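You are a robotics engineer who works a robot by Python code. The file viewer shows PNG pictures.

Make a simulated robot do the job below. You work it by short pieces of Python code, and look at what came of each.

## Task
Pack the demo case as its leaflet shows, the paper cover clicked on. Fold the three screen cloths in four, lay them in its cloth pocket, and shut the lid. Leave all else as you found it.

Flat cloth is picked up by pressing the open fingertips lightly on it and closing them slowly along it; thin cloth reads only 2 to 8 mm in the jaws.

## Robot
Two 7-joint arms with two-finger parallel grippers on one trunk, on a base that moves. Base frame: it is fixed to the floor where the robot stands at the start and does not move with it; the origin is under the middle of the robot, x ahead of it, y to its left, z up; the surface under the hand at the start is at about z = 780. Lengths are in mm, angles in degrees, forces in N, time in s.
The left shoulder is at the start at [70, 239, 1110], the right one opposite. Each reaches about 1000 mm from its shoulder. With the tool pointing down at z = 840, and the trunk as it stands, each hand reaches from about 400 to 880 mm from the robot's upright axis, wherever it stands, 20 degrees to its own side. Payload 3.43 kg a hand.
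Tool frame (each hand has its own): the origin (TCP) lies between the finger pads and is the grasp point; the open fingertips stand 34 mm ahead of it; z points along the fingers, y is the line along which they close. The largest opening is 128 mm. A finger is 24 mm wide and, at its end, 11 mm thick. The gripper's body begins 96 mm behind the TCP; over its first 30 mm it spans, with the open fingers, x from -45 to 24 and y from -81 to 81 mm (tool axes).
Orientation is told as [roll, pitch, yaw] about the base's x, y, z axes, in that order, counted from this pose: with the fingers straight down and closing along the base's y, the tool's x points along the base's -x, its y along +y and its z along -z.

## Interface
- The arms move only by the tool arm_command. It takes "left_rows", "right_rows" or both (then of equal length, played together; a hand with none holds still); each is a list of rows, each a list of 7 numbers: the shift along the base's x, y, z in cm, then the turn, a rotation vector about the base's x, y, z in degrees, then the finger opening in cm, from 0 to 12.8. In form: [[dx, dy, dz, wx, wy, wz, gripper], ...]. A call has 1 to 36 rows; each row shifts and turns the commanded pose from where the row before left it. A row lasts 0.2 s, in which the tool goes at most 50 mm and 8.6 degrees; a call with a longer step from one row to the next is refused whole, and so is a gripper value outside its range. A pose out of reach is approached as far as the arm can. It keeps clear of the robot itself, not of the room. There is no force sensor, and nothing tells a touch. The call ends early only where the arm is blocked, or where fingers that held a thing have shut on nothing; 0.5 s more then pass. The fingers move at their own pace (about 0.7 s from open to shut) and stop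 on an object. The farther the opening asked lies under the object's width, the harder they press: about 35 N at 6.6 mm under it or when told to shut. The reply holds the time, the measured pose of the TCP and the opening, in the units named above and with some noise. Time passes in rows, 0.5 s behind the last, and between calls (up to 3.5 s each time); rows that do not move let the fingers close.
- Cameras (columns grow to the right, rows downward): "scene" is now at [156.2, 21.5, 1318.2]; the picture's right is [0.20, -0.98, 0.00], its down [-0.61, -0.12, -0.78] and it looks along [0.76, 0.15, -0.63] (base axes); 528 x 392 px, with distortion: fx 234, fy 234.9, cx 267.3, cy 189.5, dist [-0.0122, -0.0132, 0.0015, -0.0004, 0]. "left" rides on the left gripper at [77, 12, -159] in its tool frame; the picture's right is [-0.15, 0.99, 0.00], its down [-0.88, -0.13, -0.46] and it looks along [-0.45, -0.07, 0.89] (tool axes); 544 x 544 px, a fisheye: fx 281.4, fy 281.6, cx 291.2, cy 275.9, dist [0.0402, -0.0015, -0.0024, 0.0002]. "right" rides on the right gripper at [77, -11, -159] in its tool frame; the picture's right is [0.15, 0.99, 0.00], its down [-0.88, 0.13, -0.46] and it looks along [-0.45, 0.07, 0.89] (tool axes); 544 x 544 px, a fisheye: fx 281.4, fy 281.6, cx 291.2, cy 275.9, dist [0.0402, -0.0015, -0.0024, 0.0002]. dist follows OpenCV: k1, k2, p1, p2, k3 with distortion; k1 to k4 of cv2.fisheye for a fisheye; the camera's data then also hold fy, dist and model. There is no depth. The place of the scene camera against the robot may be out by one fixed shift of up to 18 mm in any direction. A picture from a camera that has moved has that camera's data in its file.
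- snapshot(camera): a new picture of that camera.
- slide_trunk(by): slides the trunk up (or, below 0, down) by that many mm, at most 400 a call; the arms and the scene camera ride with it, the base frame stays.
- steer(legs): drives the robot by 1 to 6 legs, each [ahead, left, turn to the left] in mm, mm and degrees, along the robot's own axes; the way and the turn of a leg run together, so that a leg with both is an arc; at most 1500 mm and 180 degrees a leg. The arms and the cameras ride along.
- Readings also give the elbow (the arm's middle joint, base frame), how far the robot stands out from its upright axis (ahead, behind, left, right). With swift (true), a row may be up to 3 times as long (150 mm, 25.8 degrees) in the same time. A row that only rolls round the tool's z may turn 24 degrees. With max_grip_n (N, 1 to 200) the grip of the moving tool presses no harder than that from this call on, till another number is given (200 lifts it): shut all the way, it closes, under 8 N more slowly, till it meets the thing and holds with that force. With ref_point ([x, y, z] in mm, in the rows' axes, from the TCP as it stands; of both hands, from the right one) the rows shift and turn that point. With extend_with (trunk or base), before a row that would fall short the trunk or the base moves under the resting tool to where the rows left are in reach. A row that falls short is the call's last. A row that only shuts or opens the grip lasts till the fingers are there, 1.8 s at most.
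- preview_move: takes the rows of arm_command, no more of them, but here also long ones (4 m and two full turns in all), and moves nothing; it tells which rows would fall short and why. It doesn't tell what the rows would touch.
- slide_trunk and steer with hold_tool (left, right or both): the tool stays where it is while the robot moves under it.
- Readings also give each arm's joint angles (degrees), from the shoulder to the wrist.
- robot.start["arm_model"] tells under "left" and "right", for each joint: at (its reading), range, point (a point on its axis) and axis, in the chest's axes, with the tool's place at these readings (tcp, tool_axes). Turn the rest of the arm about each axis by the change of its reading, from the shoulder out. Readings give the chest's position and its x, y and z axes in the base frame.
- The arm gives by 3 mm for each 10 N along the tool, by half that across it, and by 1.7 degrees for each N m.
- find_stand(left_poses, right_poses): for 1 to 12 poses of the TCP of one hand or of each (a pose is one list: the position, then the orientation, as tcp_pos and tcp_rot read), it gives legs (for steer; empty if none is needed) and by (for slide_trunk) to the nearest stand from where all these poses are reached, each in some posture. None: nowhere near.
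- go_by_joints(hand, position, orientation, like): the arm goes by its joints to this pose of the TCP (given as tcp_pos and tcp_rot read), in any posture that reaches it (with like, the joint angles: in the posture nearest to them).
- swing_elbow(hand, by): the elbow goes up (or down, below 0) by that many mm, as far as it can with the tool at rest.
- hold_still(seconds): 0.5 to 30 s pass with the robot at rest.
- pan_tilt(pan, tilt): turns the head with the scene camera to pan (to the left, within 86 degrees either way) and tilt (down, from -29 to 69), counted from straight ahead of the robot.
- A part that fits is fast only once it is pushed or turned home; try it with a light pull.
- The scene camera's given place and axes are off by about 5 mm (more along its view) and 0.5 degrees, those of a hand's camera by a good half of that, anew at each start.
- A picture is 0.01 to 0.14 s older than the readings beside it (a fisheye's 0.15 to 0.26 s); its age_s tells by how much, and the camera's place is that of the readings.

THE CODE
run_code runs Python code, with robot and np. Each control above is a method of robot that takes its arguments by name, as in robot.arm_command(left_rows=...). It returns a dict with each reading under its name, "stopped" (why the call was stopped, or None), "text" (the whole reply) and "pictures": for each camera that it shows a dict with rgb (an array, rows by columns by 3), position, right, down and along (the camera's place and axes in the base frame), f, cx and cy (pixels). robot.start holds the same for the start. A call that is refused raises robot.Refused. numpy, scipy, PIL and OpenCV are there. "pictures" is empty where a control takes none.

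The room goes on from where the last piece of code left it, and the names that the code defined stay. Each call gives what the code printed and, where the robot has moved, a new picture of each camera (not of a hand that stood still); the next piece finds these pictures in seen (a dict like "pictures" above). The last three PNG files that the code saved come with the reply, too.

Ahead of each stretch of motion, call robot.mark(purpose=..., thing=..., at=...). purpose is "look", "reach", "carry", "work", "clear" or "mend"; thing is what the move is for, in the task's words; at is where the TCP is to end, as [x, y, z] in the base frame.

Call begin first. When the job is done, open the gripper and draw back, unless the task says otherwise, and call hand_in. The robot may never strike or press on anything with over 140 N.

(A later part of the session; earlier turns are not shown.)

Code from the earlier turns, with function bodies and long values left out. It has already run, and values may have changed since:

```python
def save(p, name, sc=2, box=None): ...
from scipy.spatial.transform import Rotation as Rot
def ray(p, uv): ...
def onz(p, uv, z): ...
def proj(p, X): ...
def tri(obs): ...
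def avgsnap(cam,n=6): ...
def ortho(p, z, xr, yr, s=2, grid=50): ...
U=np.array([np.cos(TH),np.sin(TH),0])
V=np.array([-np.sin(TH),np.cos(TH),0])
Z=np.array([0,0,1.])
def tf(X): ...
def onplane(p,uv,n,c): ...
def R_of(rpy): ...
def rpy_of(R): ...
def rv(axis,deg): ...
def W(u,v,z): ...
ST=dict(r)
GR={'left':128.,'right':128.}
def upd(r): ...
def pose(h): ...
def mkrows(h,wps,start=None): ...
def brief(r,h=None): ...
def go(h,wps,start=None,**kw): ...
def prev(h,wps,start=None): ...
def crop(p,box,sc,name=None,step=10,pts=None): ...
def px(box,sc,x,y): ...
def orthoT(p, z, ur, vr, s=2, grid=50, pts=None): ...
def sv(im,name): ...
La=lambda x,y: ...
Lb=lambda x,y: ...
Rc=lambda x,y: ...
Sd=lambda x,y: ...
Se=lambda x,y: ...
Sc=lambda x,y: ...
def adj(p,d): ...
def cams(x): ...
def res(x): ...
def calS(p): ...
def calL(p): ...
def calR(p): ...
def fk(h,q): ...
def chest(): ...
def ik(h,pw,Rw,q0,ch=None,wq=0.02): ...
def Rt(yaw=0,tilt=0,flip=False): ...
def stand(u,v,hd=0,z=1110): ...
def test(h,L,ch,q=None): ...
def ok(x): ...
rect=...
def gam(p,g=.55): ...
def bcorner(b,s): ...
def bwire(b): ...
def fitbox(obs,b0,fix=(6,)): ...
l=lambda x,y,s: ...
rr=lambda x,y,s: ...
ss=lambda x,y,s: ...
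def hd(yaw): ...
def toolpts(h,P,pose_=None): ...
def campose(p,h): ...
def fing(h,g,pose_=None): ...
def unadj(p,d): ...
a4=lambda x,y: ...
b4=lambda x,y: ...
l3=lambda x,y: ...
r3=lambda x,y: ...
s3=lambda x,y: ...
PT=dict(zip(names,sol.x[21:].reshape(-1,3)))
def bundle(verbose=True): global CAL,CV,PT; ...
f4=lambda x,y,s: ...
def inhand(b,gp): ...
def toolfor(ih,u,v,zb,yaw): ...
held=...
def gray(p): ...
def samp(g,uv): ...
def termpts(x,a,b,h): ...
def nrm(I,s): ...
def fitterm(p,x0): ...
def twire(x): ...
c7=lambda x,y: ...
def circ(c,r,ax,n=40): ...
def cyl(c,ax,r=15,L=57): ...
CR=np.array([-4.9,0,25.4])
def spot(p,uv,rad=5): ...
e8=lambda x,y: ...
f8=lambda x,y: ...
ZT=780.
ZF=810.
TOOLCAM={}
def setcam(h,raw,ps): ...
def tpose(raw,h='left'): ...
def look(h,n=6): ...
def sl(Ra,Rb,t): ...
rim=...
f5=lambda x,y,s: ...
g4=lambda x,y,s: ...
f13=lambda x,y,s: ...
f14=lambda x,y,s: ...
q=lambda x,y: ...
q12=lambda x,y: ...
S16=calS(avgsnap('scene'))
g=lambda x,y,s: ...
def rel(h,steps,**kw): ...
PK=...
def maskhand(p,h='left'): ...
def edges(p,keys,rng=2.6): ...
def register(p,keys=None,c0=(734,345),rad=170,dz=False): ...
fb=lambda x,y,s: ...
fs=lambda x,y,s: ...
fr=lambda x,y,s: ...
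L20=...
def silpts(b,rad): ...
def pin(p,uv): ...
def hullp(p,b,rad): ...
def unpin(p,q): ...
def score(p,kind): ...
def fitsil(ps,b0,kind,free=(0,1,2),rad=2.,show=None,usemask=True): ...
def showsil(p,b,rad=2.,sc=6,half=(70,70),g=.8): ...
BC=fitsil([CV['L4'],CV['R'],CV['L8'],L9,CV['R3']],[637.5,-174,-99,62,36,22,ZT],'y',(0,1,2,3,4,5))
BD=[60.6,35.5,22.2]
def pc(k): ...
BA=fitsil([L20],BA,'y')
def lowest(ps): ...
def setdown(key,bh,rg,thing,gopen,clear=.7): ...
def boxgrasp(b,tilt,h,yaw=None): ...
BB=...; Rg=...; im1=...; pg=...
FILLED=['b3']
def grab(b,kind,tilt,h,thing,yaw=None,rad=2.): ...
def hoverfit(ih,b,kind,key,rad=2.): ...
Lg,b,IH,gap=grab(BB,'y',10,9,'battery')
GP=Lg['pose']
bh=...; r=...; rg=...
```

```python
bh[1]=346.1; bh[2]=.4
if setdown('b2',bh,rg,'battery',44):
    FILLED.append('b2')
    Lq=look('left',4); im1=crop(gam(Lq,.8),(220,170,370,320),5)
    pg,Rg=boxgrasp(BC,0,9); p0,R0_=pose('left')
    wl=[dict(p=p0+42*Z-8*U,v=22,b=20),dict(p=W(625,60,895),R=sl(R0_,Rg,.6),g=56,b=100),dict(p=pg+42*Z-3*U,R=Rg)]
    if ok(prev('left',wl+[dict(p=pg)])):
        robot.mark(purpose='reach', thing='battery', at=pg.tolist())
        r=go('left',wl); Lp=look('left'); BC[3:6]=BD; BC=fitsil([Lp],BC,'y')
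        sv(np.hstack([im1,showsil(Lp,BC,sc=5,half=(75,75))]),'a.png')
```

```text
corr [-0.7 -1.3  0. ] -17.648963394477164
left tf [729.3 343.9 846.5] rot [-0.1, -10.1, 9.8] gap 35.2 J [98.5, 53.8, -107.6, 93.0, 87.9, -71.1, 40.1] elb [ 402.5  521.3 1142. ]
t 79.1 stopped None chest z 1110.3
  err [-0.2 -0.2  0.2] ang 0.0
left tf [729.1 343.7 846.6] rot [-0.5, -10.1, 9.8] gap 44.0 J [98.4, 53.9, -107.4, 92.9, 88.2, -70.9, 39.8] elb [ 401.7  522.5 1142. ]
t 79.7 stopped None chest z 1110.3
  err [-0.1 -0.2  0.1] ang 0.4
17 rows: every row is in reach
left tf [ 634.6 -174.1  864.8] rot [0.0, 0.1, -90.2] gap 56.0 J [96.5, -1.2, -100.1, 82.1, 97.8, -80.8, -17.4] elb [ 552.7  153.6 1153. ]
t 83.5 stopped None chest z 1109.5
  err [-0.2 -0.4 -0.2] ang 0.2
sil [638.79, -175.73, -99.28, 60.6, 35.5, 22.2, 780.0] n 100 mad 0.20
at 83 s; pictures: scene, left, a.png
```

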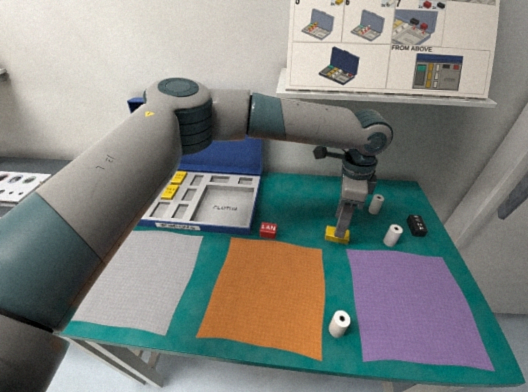

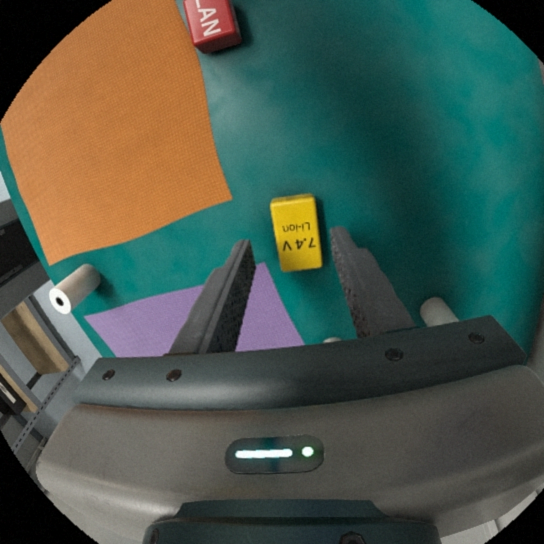

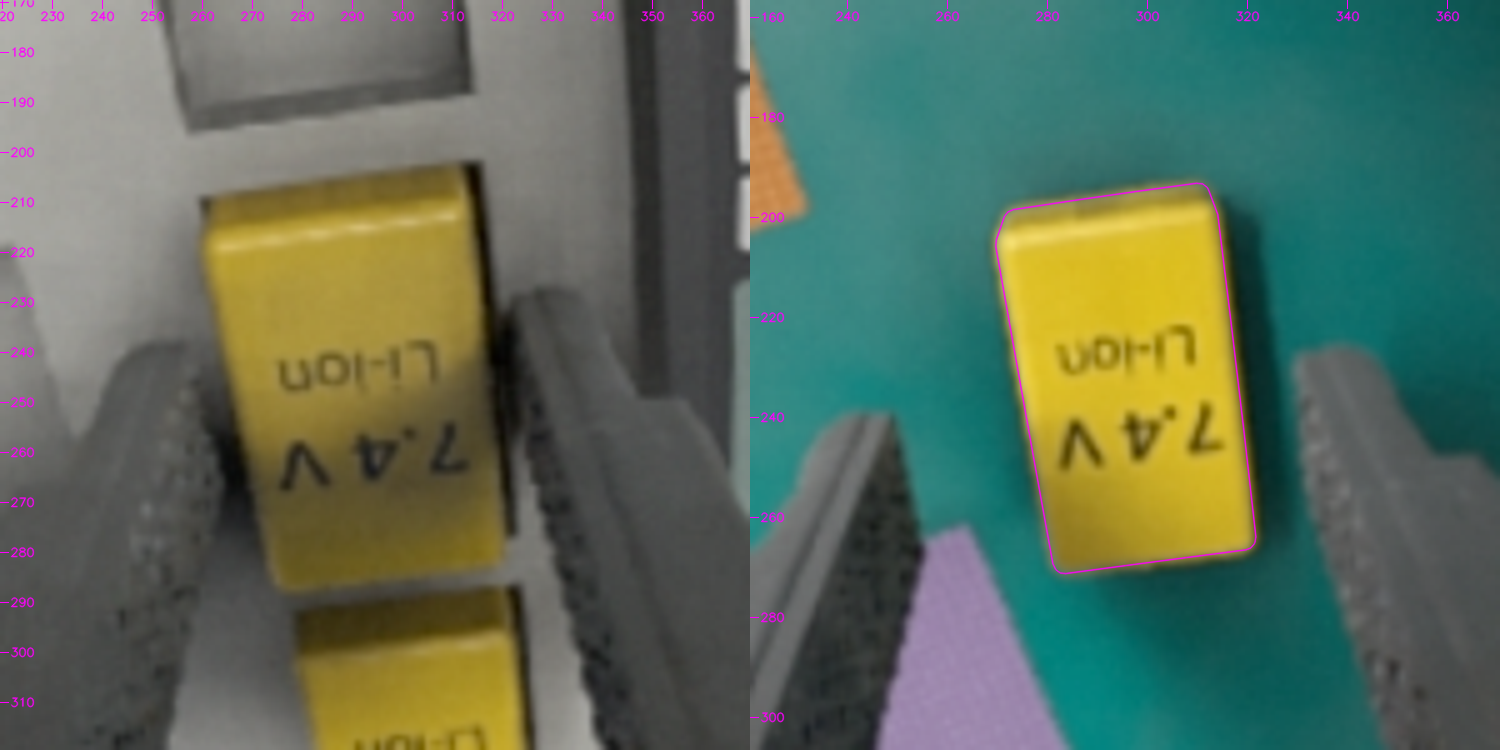

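```python
Lg,b,IH,gap=grab(BC,'y',0,9,'battery'); GP=Lg['pose']
if 32<gap<38:
    pa,Ra=toolfor(IH,*pc('b1'),ZF+9,.3)
    wl=[dict(p=GP[0]+62*Z-10*U,v=26,b=30),dict(p=W(625,100,897),R=sl(GP[1],Ra,.6),b=80),dict(p=pa+26*Z-3*U-25*V,R=Ra,b=25),dict(p=pa,v=20)]
    if ok(prev('left',wl)):
        robot.mark(purpose='carry', thing='battery', at=(pa-17*Z).tolist())
        r=go('left',wl); Lh,bh,rg=hoverfit(IH,b,'y','b1')
        sv(np.hstack([showsil(Lg,b,sc=5),showsil(Lh,bh,sc=5)]),'a.png')
```

```text
left tf [ 638.5 -176.3  823.4] rot [0.1, -0.1, -90.1] gap 35.2 J [94.3, -2.0, -103.0, 80.8, 96.3, -77.5, -17.7] elb [ 552.9  148.5 1130. ]
t 85.6 stopped None chest z 1104.3
  err [-0.3 -0.5  0.4] ang 0.1
sil [639.19, -174.61, -99.26, 60.6, 35.5, 22.2, 780.0] n 100 mad 0.40
ih [ 1.4  0.3 43.4]
19 rows: every row is in reach
clock: 89.6
left_tcp_pos: [599.0, 435.0, 875.0]
left_tcp_rot: [-0.2, 0.2, 9.7]
left_finger_gap: 0.0
left_joint angles: [106.1, 55.4, -111.9, 99.3, 97.8, -80.0, 41.8]
left_elbow: [297.0, 585.0, 1167.0]
right_tcp_pos: [608.8, -422.1, 1010.7]
right_tcp_rot: [-0.2, -9.7, -15.6]
right_finger_gap: 128.0
right_joint angles: [106.9, 78.2, -85.1, 120.1, -85.3, 103.0, -113.3]
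right_elbow: [351.0, -650.0, 1142.0]
left joints allow a turn about the tool's z of: [210.0, -130.0]
trunk travel left (down, up): [-584.0, 356.0]
robot x, y, heading: [62.3, -34.5, 9.4]
stands out: [660.0, 300.0, 660.0, 730.0]
chest position: [67.6, -35.7, 1103.7]
chest axes: [[0.9868, 0.1618, -0.0035], [-0.1618, 0.9868, 0.0002], [0.0035, 0.0004, 1.0]]
head pan, tilt: [6.1, 40.1]
stopped in row 19 (left hand): the held thing left the tool; the commanded pose is now the measured one
left tf [660.8 333.6 875. ] rot [-0.2, 0.2, 9.7] gap 0.0 J [106.1, 55.4, -111.9, 99.3, 97.8, -80.0, 41.8] elb [ 386.7  530.  1167. ]
t 89.6 stopped stopped in row 19 (left hand): the held thing left the tool; the commanded pose is now the measured one chest z 1103.7
  err [ -1.3 -11.5  12.6] ang 0.5
pred [659.3 333.9 831.6] [-0.4  0.2  0.5]
sil [658.24, 331.5, -8.66, 60.6, 35.5, 22.2, 831.58] n 14 mad 0.24
reg n=26(u 25) du 0.26 dv -1.10 yaw -0.02 dz 0.03 mad 0.21
at 90 s; pictures: scene, left, a.png
```

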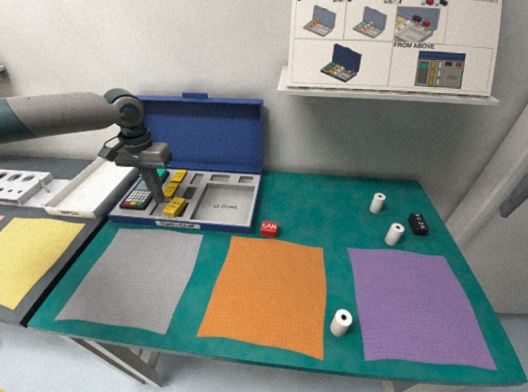

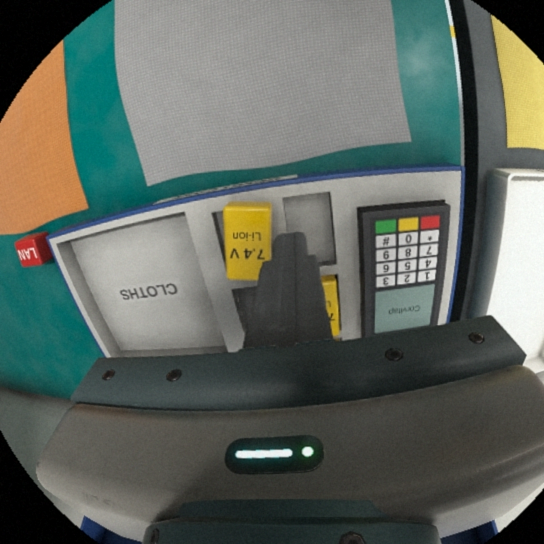

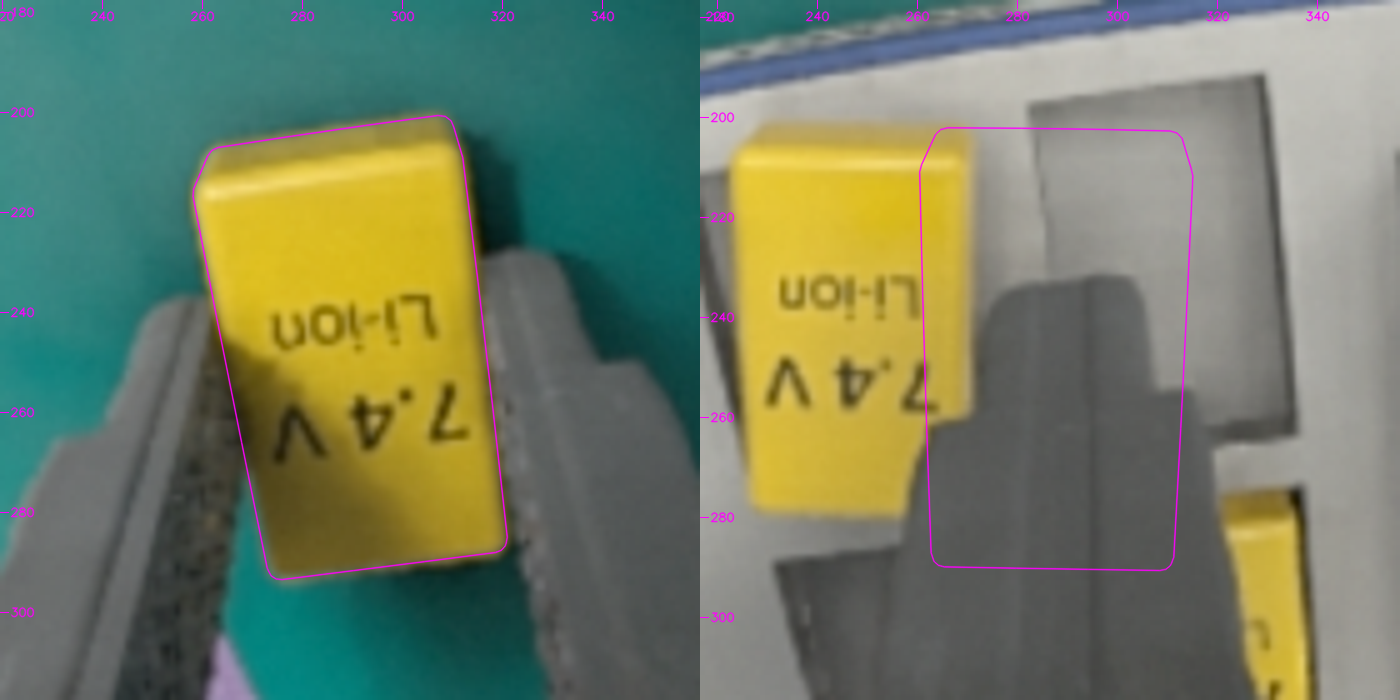

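```python
Lh['gap']=2
D=onz(Lh,[(222.5,207),(271.5,208),(227,279)],832); print(tf(D))
bd=fitsil([Lh],[660,297,-10,*BD,ZF],'y')
Sx=calS(avgsnap('scene')); bd2=fitsil([Lh,Sx],bd,'y',(0,1,2,6))
Lh['hide']=[bwire(bd)]+[bwire([*pc(k),0,64,39,21,ZF]) for k in FILLED]; rg,_=register(Lh,[k for k in PK if k not in FILLED],c0=pc('b1'))
sv(np.hstack([showsil(Lh,bd,sc=6),showsil(Sx,bd,sc=14,half=(30,30))]),'a.png')
```

```text
[[624.8 288.2 832. ]
 [631.2 323.5 832. ]
 [683.2 278.1 832. ]]
sil [657.58, 299.97, -9.55, 60.6, 35.5, 22.2, 810.0] n 66 mad 0.20
sil [658.49, 298.79, -9.58, 60.6, 35.5, 22.2, 806.17] n 166 mad 0.40
reg n=26(u 26) du -0.16 dv -5.02 yaw 0.12 dz 0.02 mad 0.12
at 90 s; pictures: a.png
```

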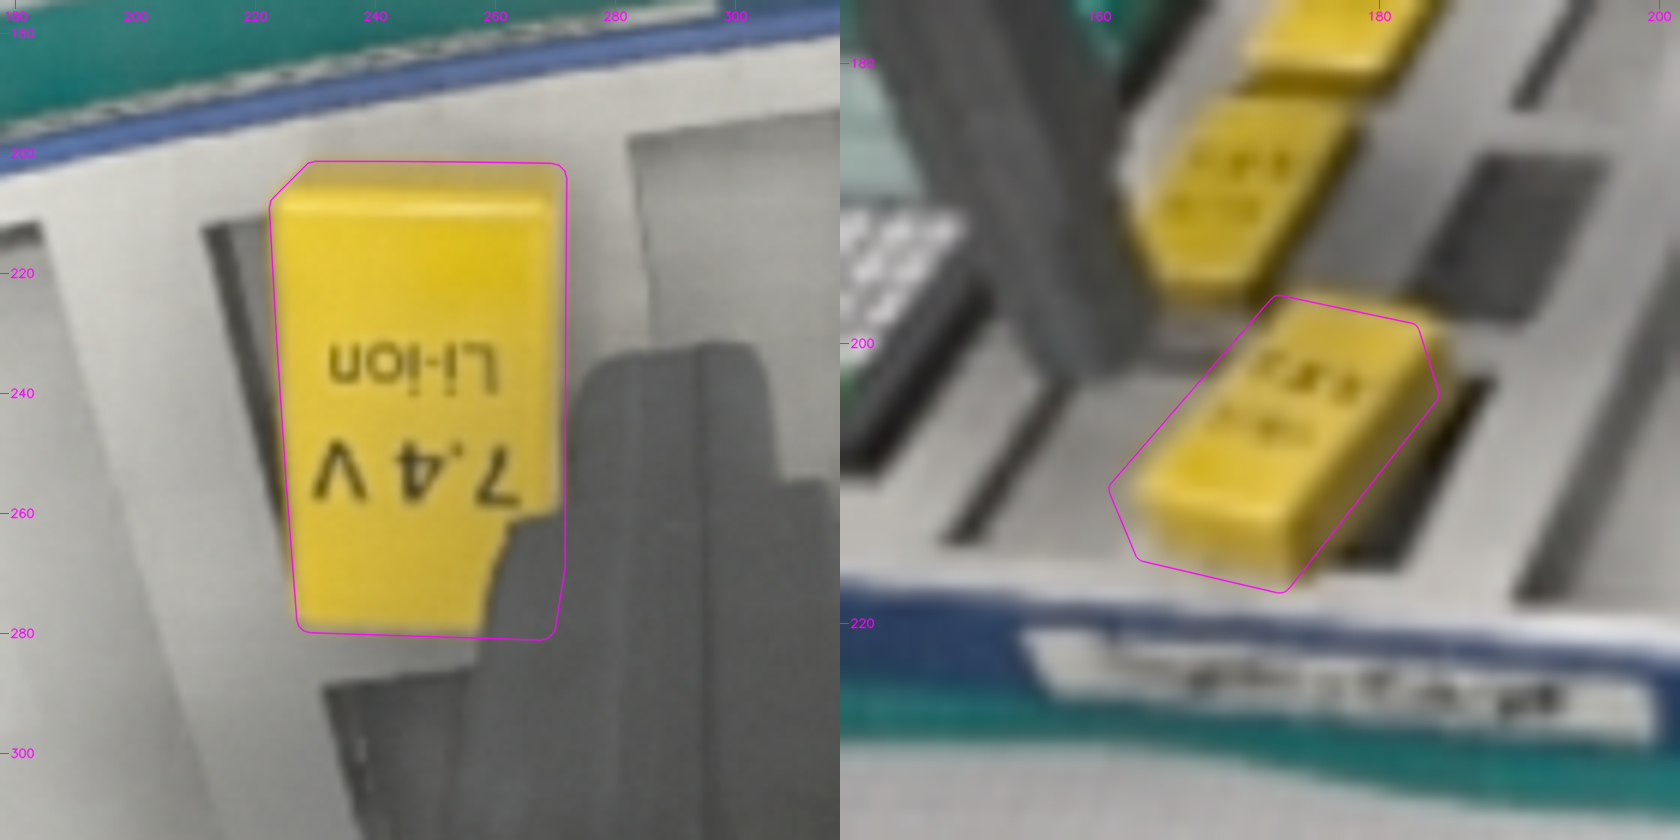

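```python
sv(orthoT(Lh,ZF,(590,780),(50,500),3.6,20,[rect(*v) for v in PK.values()]),'a.png')
sv(np.vstack([orthoT(p,ZF,(590,880),(0,500),2.4,50,[rect(*v) for v in PK.values()]) for p in (Sx,S16)]),'b.png')
print(tf(Lh['pose'][0]), tf(r['left_tcp_pos']))
```

```text
[660.8 333.8 874.9] [660.8 333.6 875. ]
at 90 s; pictures: a.png, b.png
```

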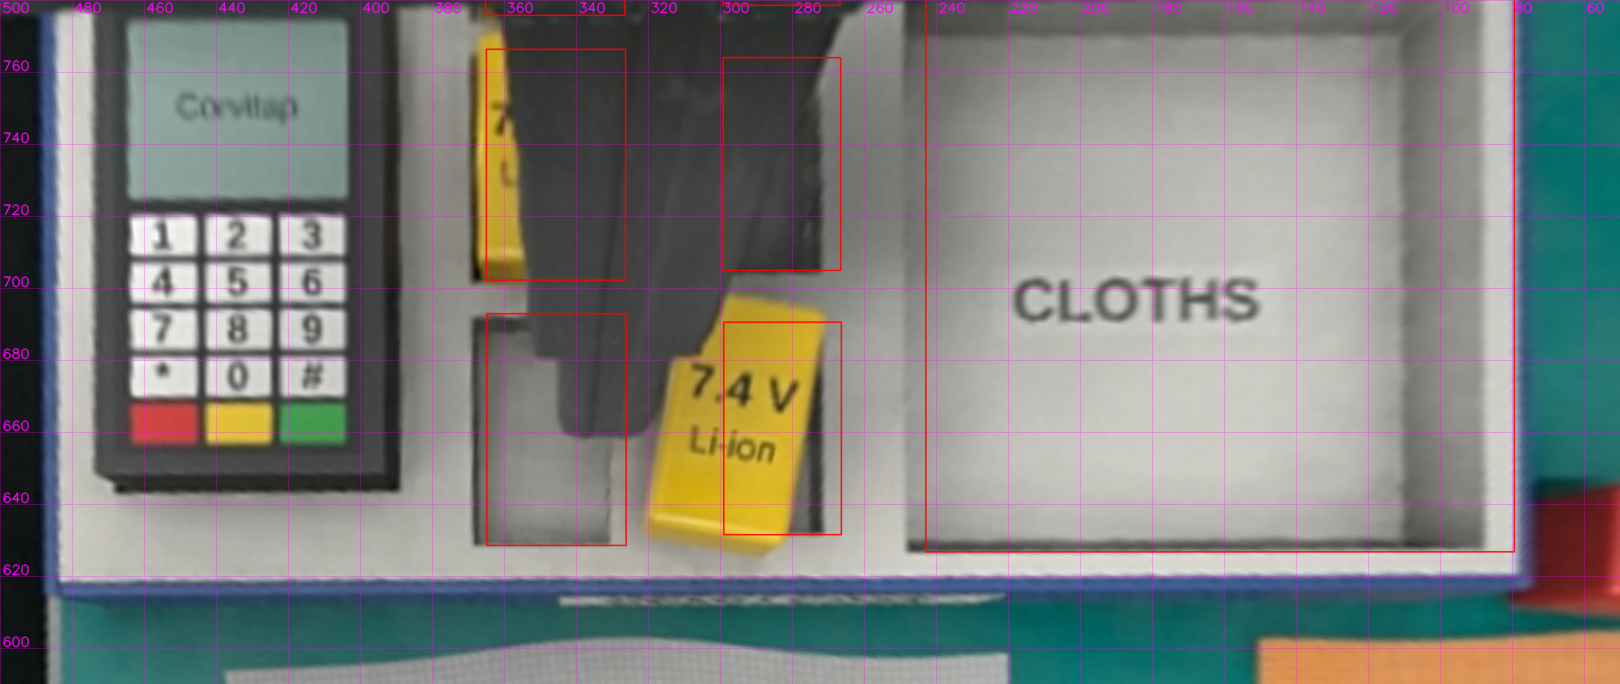

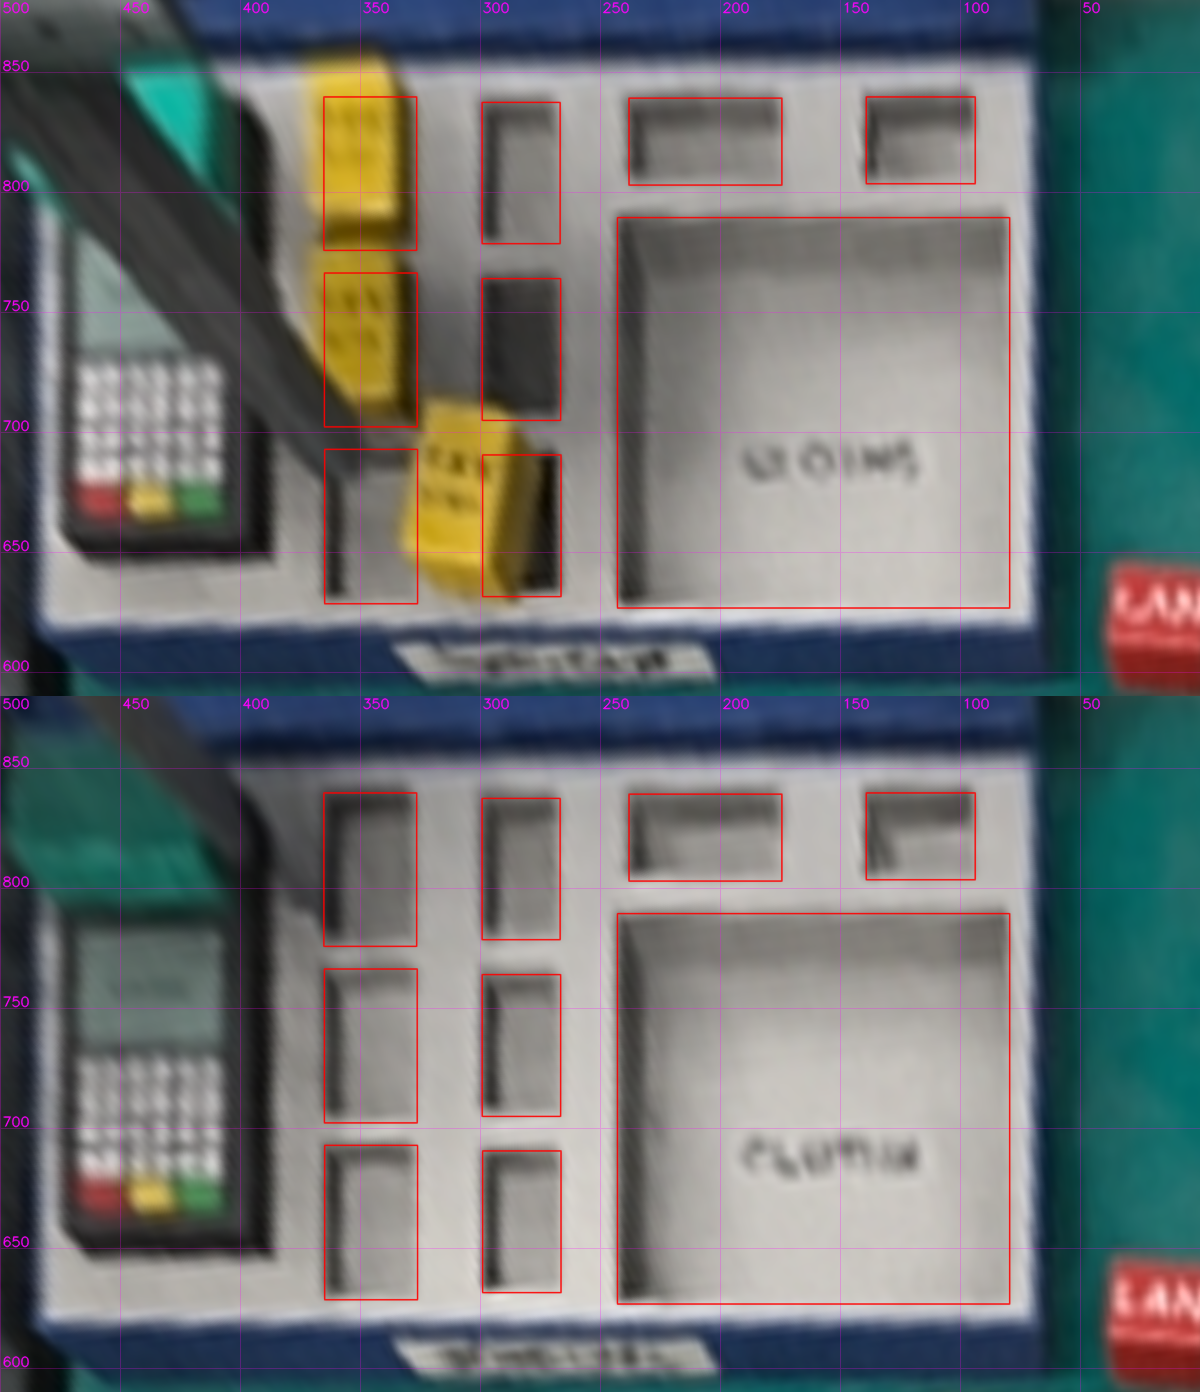

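```python
bd[1]=295.3; bd[0]=657.6
GR['left']=0
Rg=Rt(bd[2],0); pg=W(bd[0],bd[1],ZF+8+34)
p0,R0_=pose('left')
robot.mark(purpose='mend', thing='battery', at=pg.tolist())
r=go('left',[dict(p=pg+28*Z,R=Rg,g=54,n=3),dict(n=1)])
Lp=look('left'); bd=fitsil([Lp],bd,'y')
Lp['gap']=54; Lp['hide']=[bwire(bd)]+[bwire([*pc(k),0,64,39,21,ZF]) for k in FILLED]; rg,_=register(Lp,[k for k in PK if k not in FILLED],c0=pc('b1'))
sv(showsil(Lp,bd,sc=6),'a.png')
```

```text
left tf [657.8 295.  880.6] rot [0.1, 0.3, -0.1] gap 54.0 J [105.6, 52.5, -110.4, 101.7, 97.7, -80.6, 37.5] elb [ 403.5  515.1 1170. ]
t 90.7 stopped None chest z 1103.8
  err [ 0.2 -0.3  0.6] ang 0.4
sil [657.53, 292.27, -10.16, 60.6, 35.5, 22.2, 810.0] n 100 mad 0.16
reg n=28(u 27) du 0.13 dv -2.46 yaw -0.32 dz 0.11 mad 0.13
at 91 s; pictures: scene, left, a.png
```

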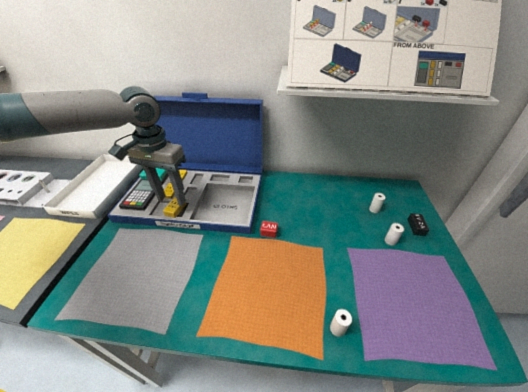

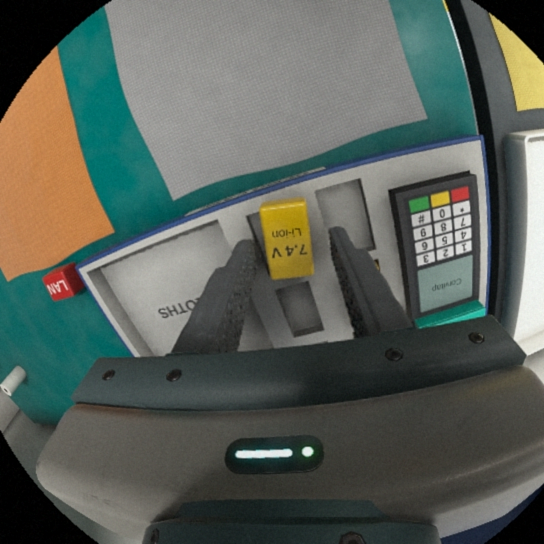

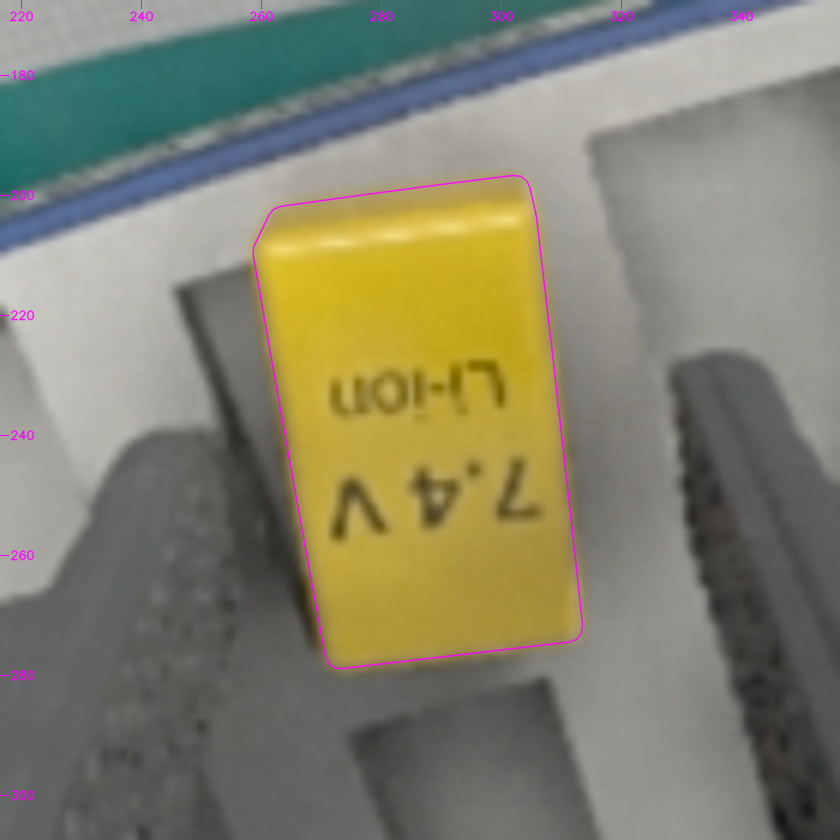

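```python
print(Lp['age_s'],Lh['age_s'],Lg['age_s'])
Lp2=look('left'); print(np.abs(Lp2['rgb'].astype(float)-Lp['rgb']).mean(), Lp2['age_s'], tf(Lp2['position']),tf(Lp['position']))
sv(np.vstack([orthoT(p,ZF,(590,780),(50,500),3.2,20,[rect(*v) for v in PK.values()]) for p in (Lp,Lp2)]),'a.png')
```

```text
0.196 0.197 0.202
0.9142449718858131 0.196 [ 587.1  318.4 1036.3] [ 587.1  318.4 1036.3]
at 91 s; pictures: a.png
```

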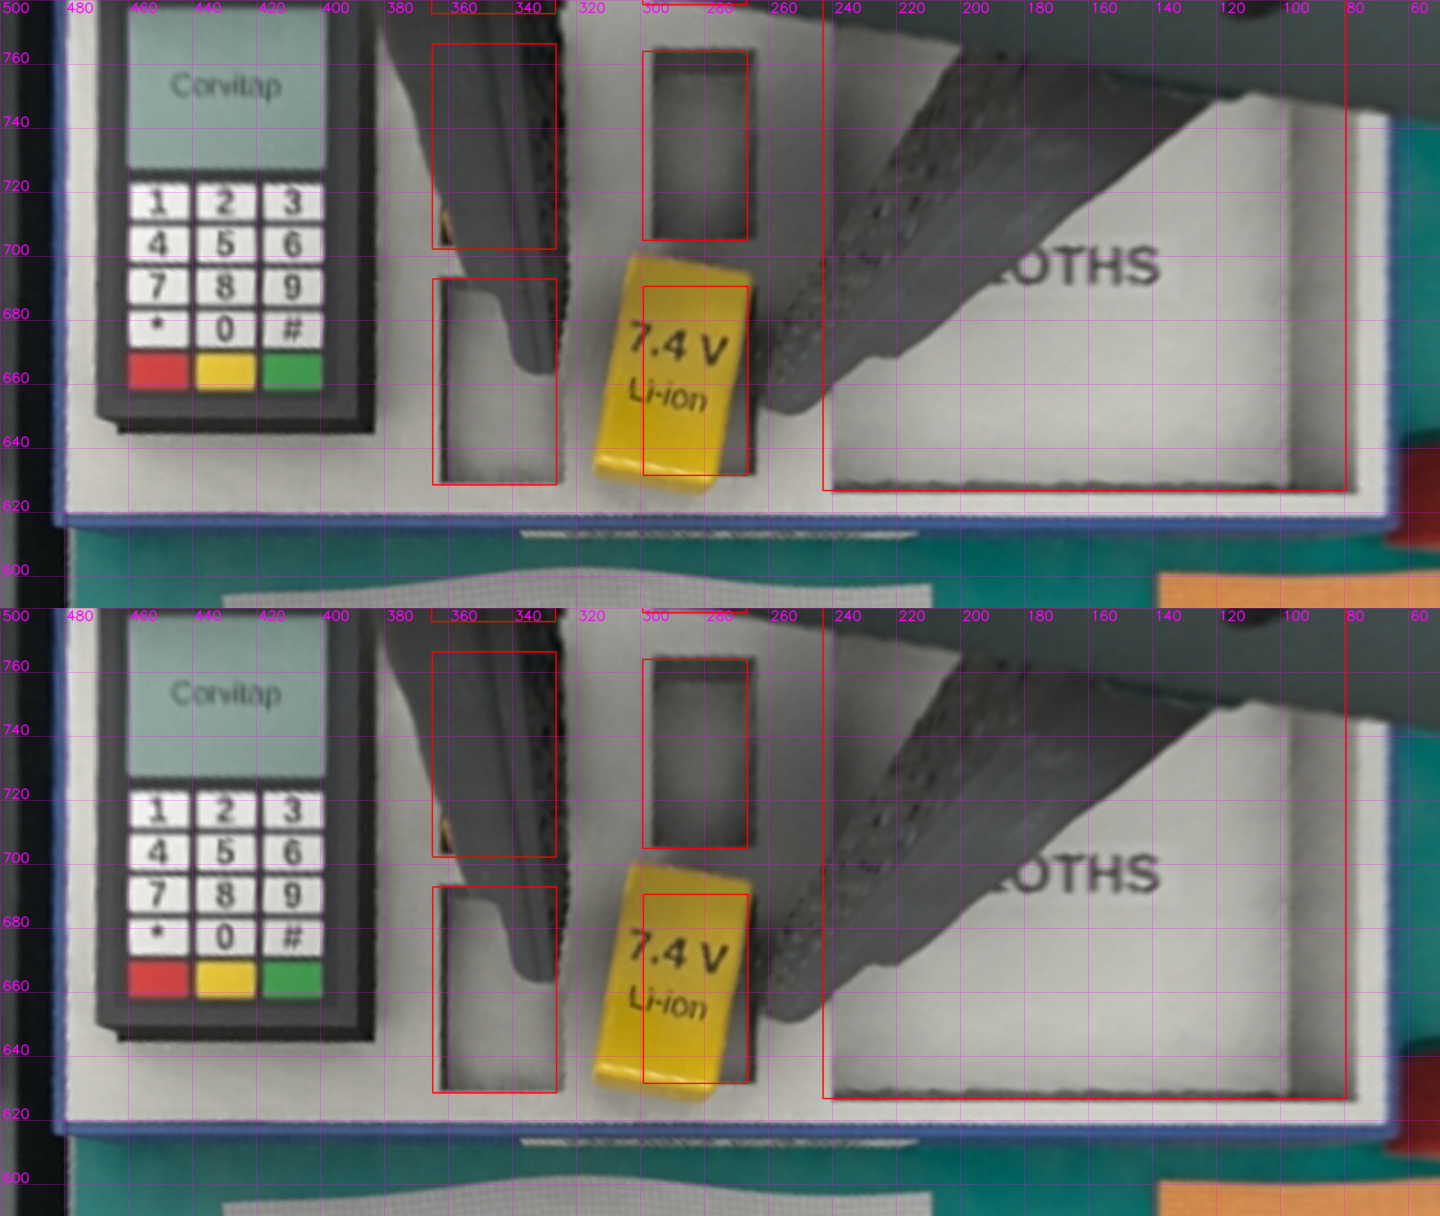

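```python
r=upd(robot.hold_still(seconds=0.5)); brief(r,'left')
Lp=look('left'); bd=fitsil([Lp],bd,'y')
Lp['gap']=54; Lp['hide']=[bwire(bd)]+[bwire([*pc(k),0,64,39,21,ZF]) for k in FILLED]; rg,_=register(Lp,[k for k in PK if k not in FILLED],c0=pc('b1'))
```

```text
left tf [657.8 295.  880.4] rot [0.0, 0.2, -0.1] gap 54.0 J [105.6, 52.5, -110.4, 101.7, 97.8, -80.5, 37.5] elb [ 403.5  515.1 1170. ]
t 91.2 stopped None chest z 1103.8
sil [657.66, 294.83, -9.91, 60.6, 35.5, 22.2, 810.0] n 100 mad 0.19
reg n=57(u 28) du -0.12 dv -0.31 yaw 0.13 dz -0.32 mad 0.12
at 91 s; pictures: scene
```

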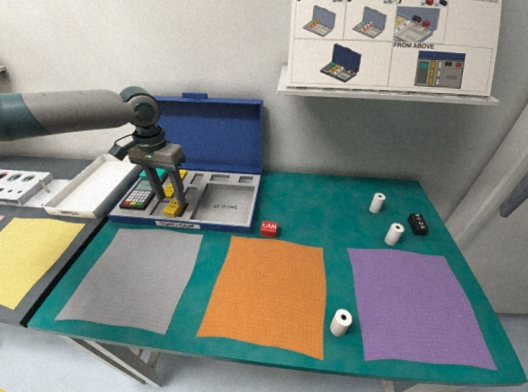

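```python
def look(h,n=6,settle=True):
    if settle: upd(robot.hold_still(seconds=0.5))
    p=avgsnap(h,n); q=(calL if h=='left' else calR)(p); q['raw']=p
    if h in TOOLCAM:
        ps=tpose(p,h); ST[h+'_tcp_pos']=ps[0]; ST[h+'_tcp_rot']=rpy_of(ps[1])
    q['pose']=pose(h); return q
Rg=Rt(bd[2],0); pg=W(bd[0],bd[1],ZF+7+34)
robot.mark(purpose='mend', thing='battery', at=pg.tolist())
r=go('left',[dict(p=pg+8*Z,R=Rg,v=12),dict(p=pg,v=6),dict(n=1),dict(g=0)])
Lg=look('left',settle=False); b=fitsil([Lg],bd,'y'); GP=Lg['pose']; IH=inhand(b,GP); print(IH[0])
if 32<r['left_finger_gap']<38:
    pa,Ra=toolfor(IH,*pc('b1'),ZF+8,.2)
    robot.mark(purpose='carry', thing='battery', at=(pa-14*Z).tolist())
    r=go('left',[dict(p=GP[0]+13*Z,v=8,b=8),dict(p=pa+4*Z,R=Ra,v=16,b=5),dict(p=pa,v=5)])
    Lh,bh,rg=hoverfit(IH,b,'y','b1')
    sv(np.hstack([showsil(Lg,b,sc=5),showsil(Lh,bh,sc=5)]),'a.png')
```

```text
left tf [657.3 293.5 851. ] rot [-0.3, -0.1, -0.9] gap 35.2 J [103.2, 52.5, -111.5, 102.1, 95.7, -77.2, 37.3] elb [ 406.7  515.6 1158. ]
t 94.3 stopped None chest z 1104.2
  err [-0.4 -1.3  0. ] ang 0.4
sil [658.0, 294.26, -9.93, 60.6, 35.5, 22.2, 810.0] n 100 mad 0.24
[-0.5  0.8 40.9]
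left tf [660.5 344.9 859.5] rot [0.0, -0.2, 9.3] gap 35.2 J [104.6, 56.5, -112.2, 99.1, 96.1, -78.7, 40.5] elb [ 382.4  534.7 1158. ]
t 96.0 stopped None chest z 1103.9
  err [ 0.4 -0.   0.6] ang 0.3
pred [661.  346.  818.5] [ 0.3 -0.   0.2]
sil [660.69, 345.89, 0.05, 60.6, 35.5, 22.2, 818.55] n 92 mad 0.26
reg n=60(u 26) du -0.25 dv 0.29 yaw 0.10 dz 0.04 mad 0.10
at 97 s; pictures: scene, left, a.png
```

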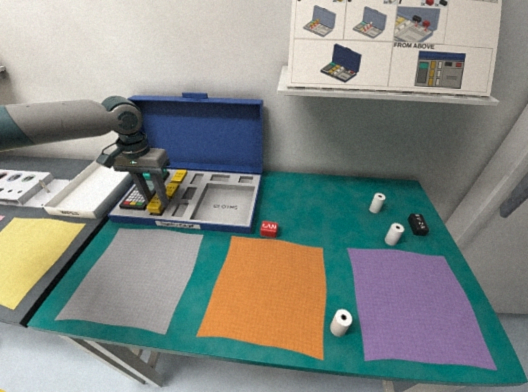

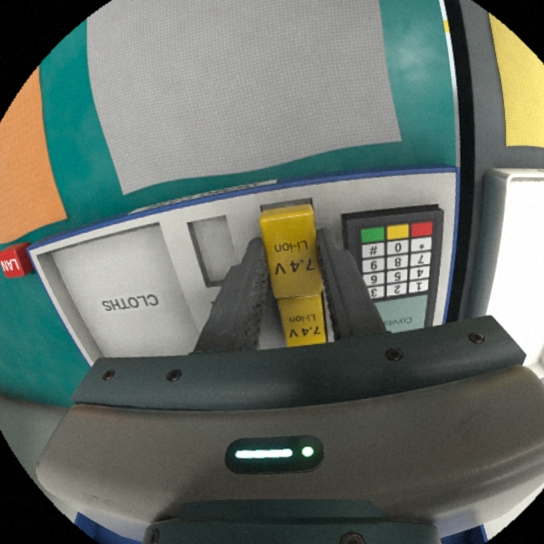

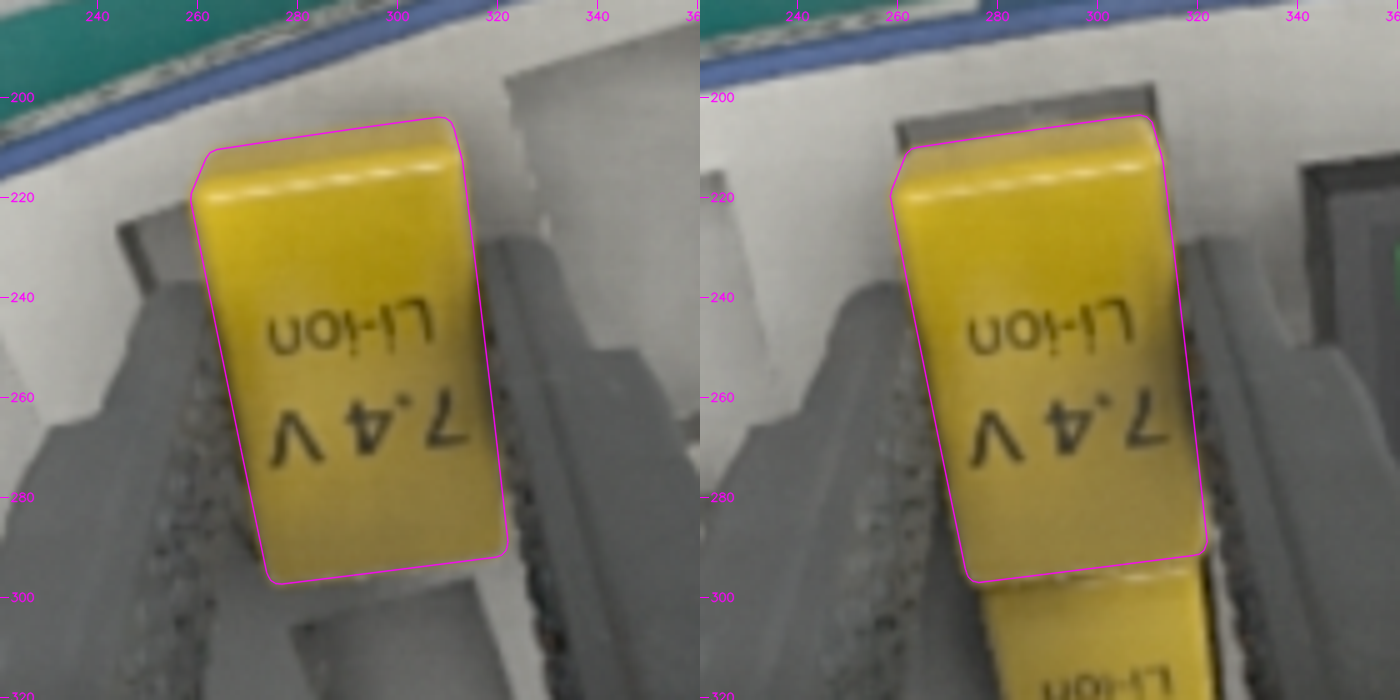

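```python
if setdown('b1',bh,rg,'battery',44):
    FILLED.append('b1')
    Lq=look('left',4,False); im1=crop(gam(Lq,.8),(220,170,370,320),5)
    rc=PT['roll3']-28.5*Z
    Rg=Rt(-90,40); pg=rc-Rg@CR; pre=pg-40*Rg[:,2]+15*Z; p0,R0_=pose('left')
    wl=[dict(p=p0+42*Z-8*U,v=22,b=20),dict(p=W(620,0,900),R=sl(R0_,Rg,.6),g=56,b=100),dict(p=pre,R=Rg)]
    if ok(prev('left',wl+[dict(p=pg)])):
        robot.mark(purpose='reach', thing='paper roll', at=pg.tolist())
        r=go('left',wl); Lp=look('left')
        sv(np.hstack([im1,crop(gam(Lp,.9),(220,150,370,300),5,None,20,cyl(rc,Z))]),'a.png')
```

```text
corr [-0.1 -0.   0. ] -14.70133704150578
left tf [660.  344.5 844.5] rot [0.1, -0.2, 9.2] gap 35.2 J [103.1, 56.4, -112.3, 99.1, 95.1, -77.4, 40.7] elb [ 384.4  534.4 1152. ]
t 97.8 stopped None chest z 1103.9
  err [-0.2 -0.6 -0.2] ang 0.1
left tf [659.9 345.  844.7] rot [0.1, -0.2, 9.2] gap 44.0 J [103.1, 56.4, -112.3, 99.1, 95.2, -77.5, 40.6] elb [ 384.4  534.4 1152. ]
t 98.4 stopped None chest z 1103.9
  err [-0.1  0.5  0.2] ang 0.0
19 rows: every row is in reach
left tf [ 637.3 -273.6  870.4] rot [-0.3, -40.2, -80.7] gap 56.0 J [87.7, 6.1, -94.8, 88.1, 95.3, -45.1, -11.4] elb [ 555.4  207.9 1085. ]
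t 102.6 stopped None chest z 1103.9
  err [ 0.5 -1.3 -0.1] ang 0.3
at 103 s; pictures: scene, left, a.png
```

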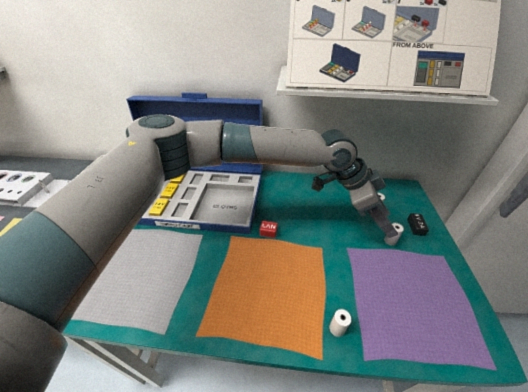

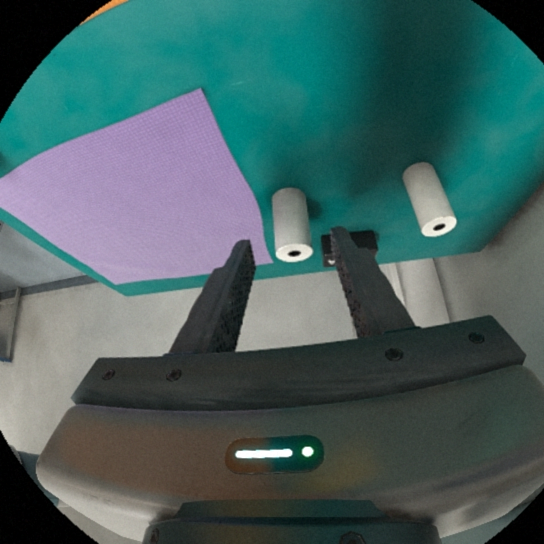

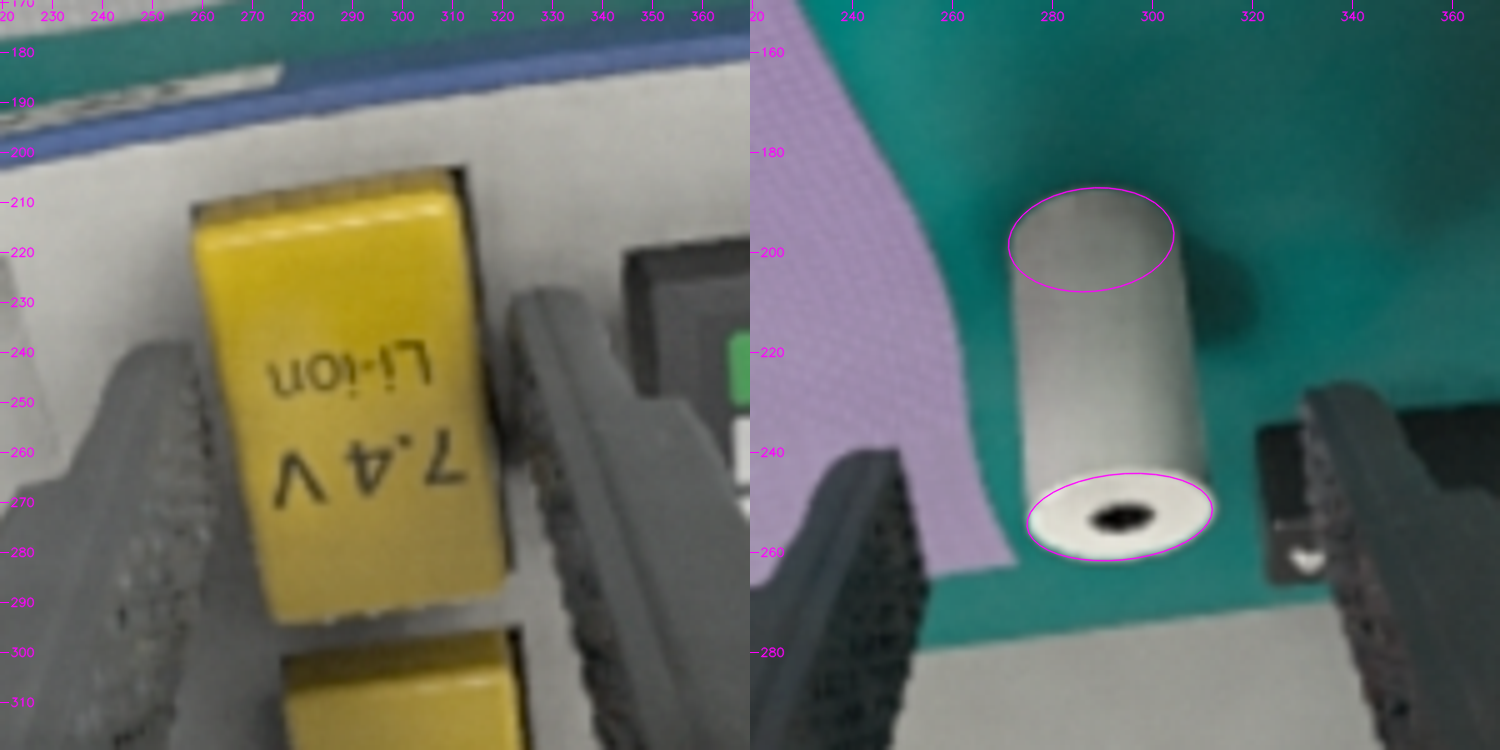

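```python
def rollgrab(rc,Rg):
    pg=rc-Rg@CR
    robot.mark(purpose='reach', thing='paper roll', at=pg.tolist())
    r=go('left',[dict(p=pg-8*Rg[:,2]+3*Z,R=Rg,v=24),dict(p=pg,v=6),dict(n=1),dict(g=0)])
    Lg=look('left',settle=False); gp=Lg['pose']
    uv=spot(Lg,proj(Lg,rc+28.5*Z)[0],7); h=Rg[:,2]*[1,1,0]; h/=np.linalg.norm(h)
    top=onplane(Lg,uv,h,rc@h); print('spot',np.round(uv,2),'top',tf(top))
    c=top-28.5*Z; c[2]=(c[2]+ZT+28.5)/2
    return Lg,gp[1].T@(c-gp[0]),gp[1].T@Z,uv,r['left_finger_gap']
def rollpose(crT,axT,key,zc):
    Rp=Rt(0,50,True); Rp=Rot.align_vectors([-hd(.12)],[Rp@axT])[0].as_matrix()@Rp
    return W(*pc(key),zc)-Rp@crT,Rp
def rollhover(crT,axT,uv0,key):
    Lh=look('left'); ps=Lh['pose']; uv=spot(Lh,uv0,7); c=ps[0]+ps[1]@crT; ax=ps[1]@axT
    print('spot',np.round(uv,2),'was',np.round(uv0,2),'c',tf(c),'ax',tf(ax)*100)
    Lh['gap']=30; Lh['hide']=[cyl(c,ax)]+[bwire([*pc(k),0,PK[k][1]-PK[k][0],PK[k][3]-PK[k][2],21,ZF]) for k in FILLED]
    rg,_=register(Lh,[k for k in PK if k not in FILLED],c0=pc(key))
    im=crop(gam(Lh,.9),(190,170,400,345),5,None,20,cyl(c,ax)+[rim(ZF,*v) for k,v in PK.items() if k not in FILLED])
    return Lh,c,ax,rg,im
Lg,crT,axT,uv0,gap=rollgrab(rc,Rg); GP=Lg['pose']; print(crT)
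if 26<gap<32:
    pa,Rp=rollpose(crT,axT,'r3',ZF+15+10)
    wl=[dict(p=GP[0]+55*Z+10*V,v=26,b=30),dict(p=W(650,50,900),R=sl(GP[1],Rp,.6),v=38,b=100),dict(p=pa+24*Z-22*U-18*V,R=Rp,v=36,b=25),dict(p=pa,v=16)]
    if ok(prev('left',wl)):
        robot.mark(purpose='carry', thing='paper roll', at=(pa-13*Z).tolist())
        r=go('left',wl); Lh,c,ax,rg,im=rollhover(crT,axT,uv0,'r3'); sv(im,'a.png')
```

```text
left tf [ 636.8 -297.5  824.5] rot [0.1, -40.0, -80.9] gap 28.4 J [83.8, 2.6, -96.4, 83.8, 92.0, -43.1, -12.0] elb [ 553.2  181.9 1054. ]
t 105.1 stopped None chest z 1103.9
  err [ 0.1  0.4 -0.3] ang 0.1
spot [297.  298.7] top [ 637.2 -318.1  837.3]
[-5.7  0.6 25.6]
23 rows: every row is in reach
left tf [792.2 284.2 855.8] rot [0.2, 49.8, -170.4] gap 28.4 J [103.3, 52.2, -123.9, 109.8, 32.5, -48.3, -90.9] elb [ 406.8  516.6 1151. ]
t 110.7 stopped None chest z 1102.8
  err [0.1 0.6 0. ] ang 0.4
spot [297.2 300.6] was [297.  298.7] c [808.3 283.2 834.9] ax [-100.    -0.4    0.2]
reg n=40(u 29) du 1.95 dv -1.81 yaw 0.13 dz -0.17 mad 0.13
at 111 s; pictures: scene, left, a.png
```

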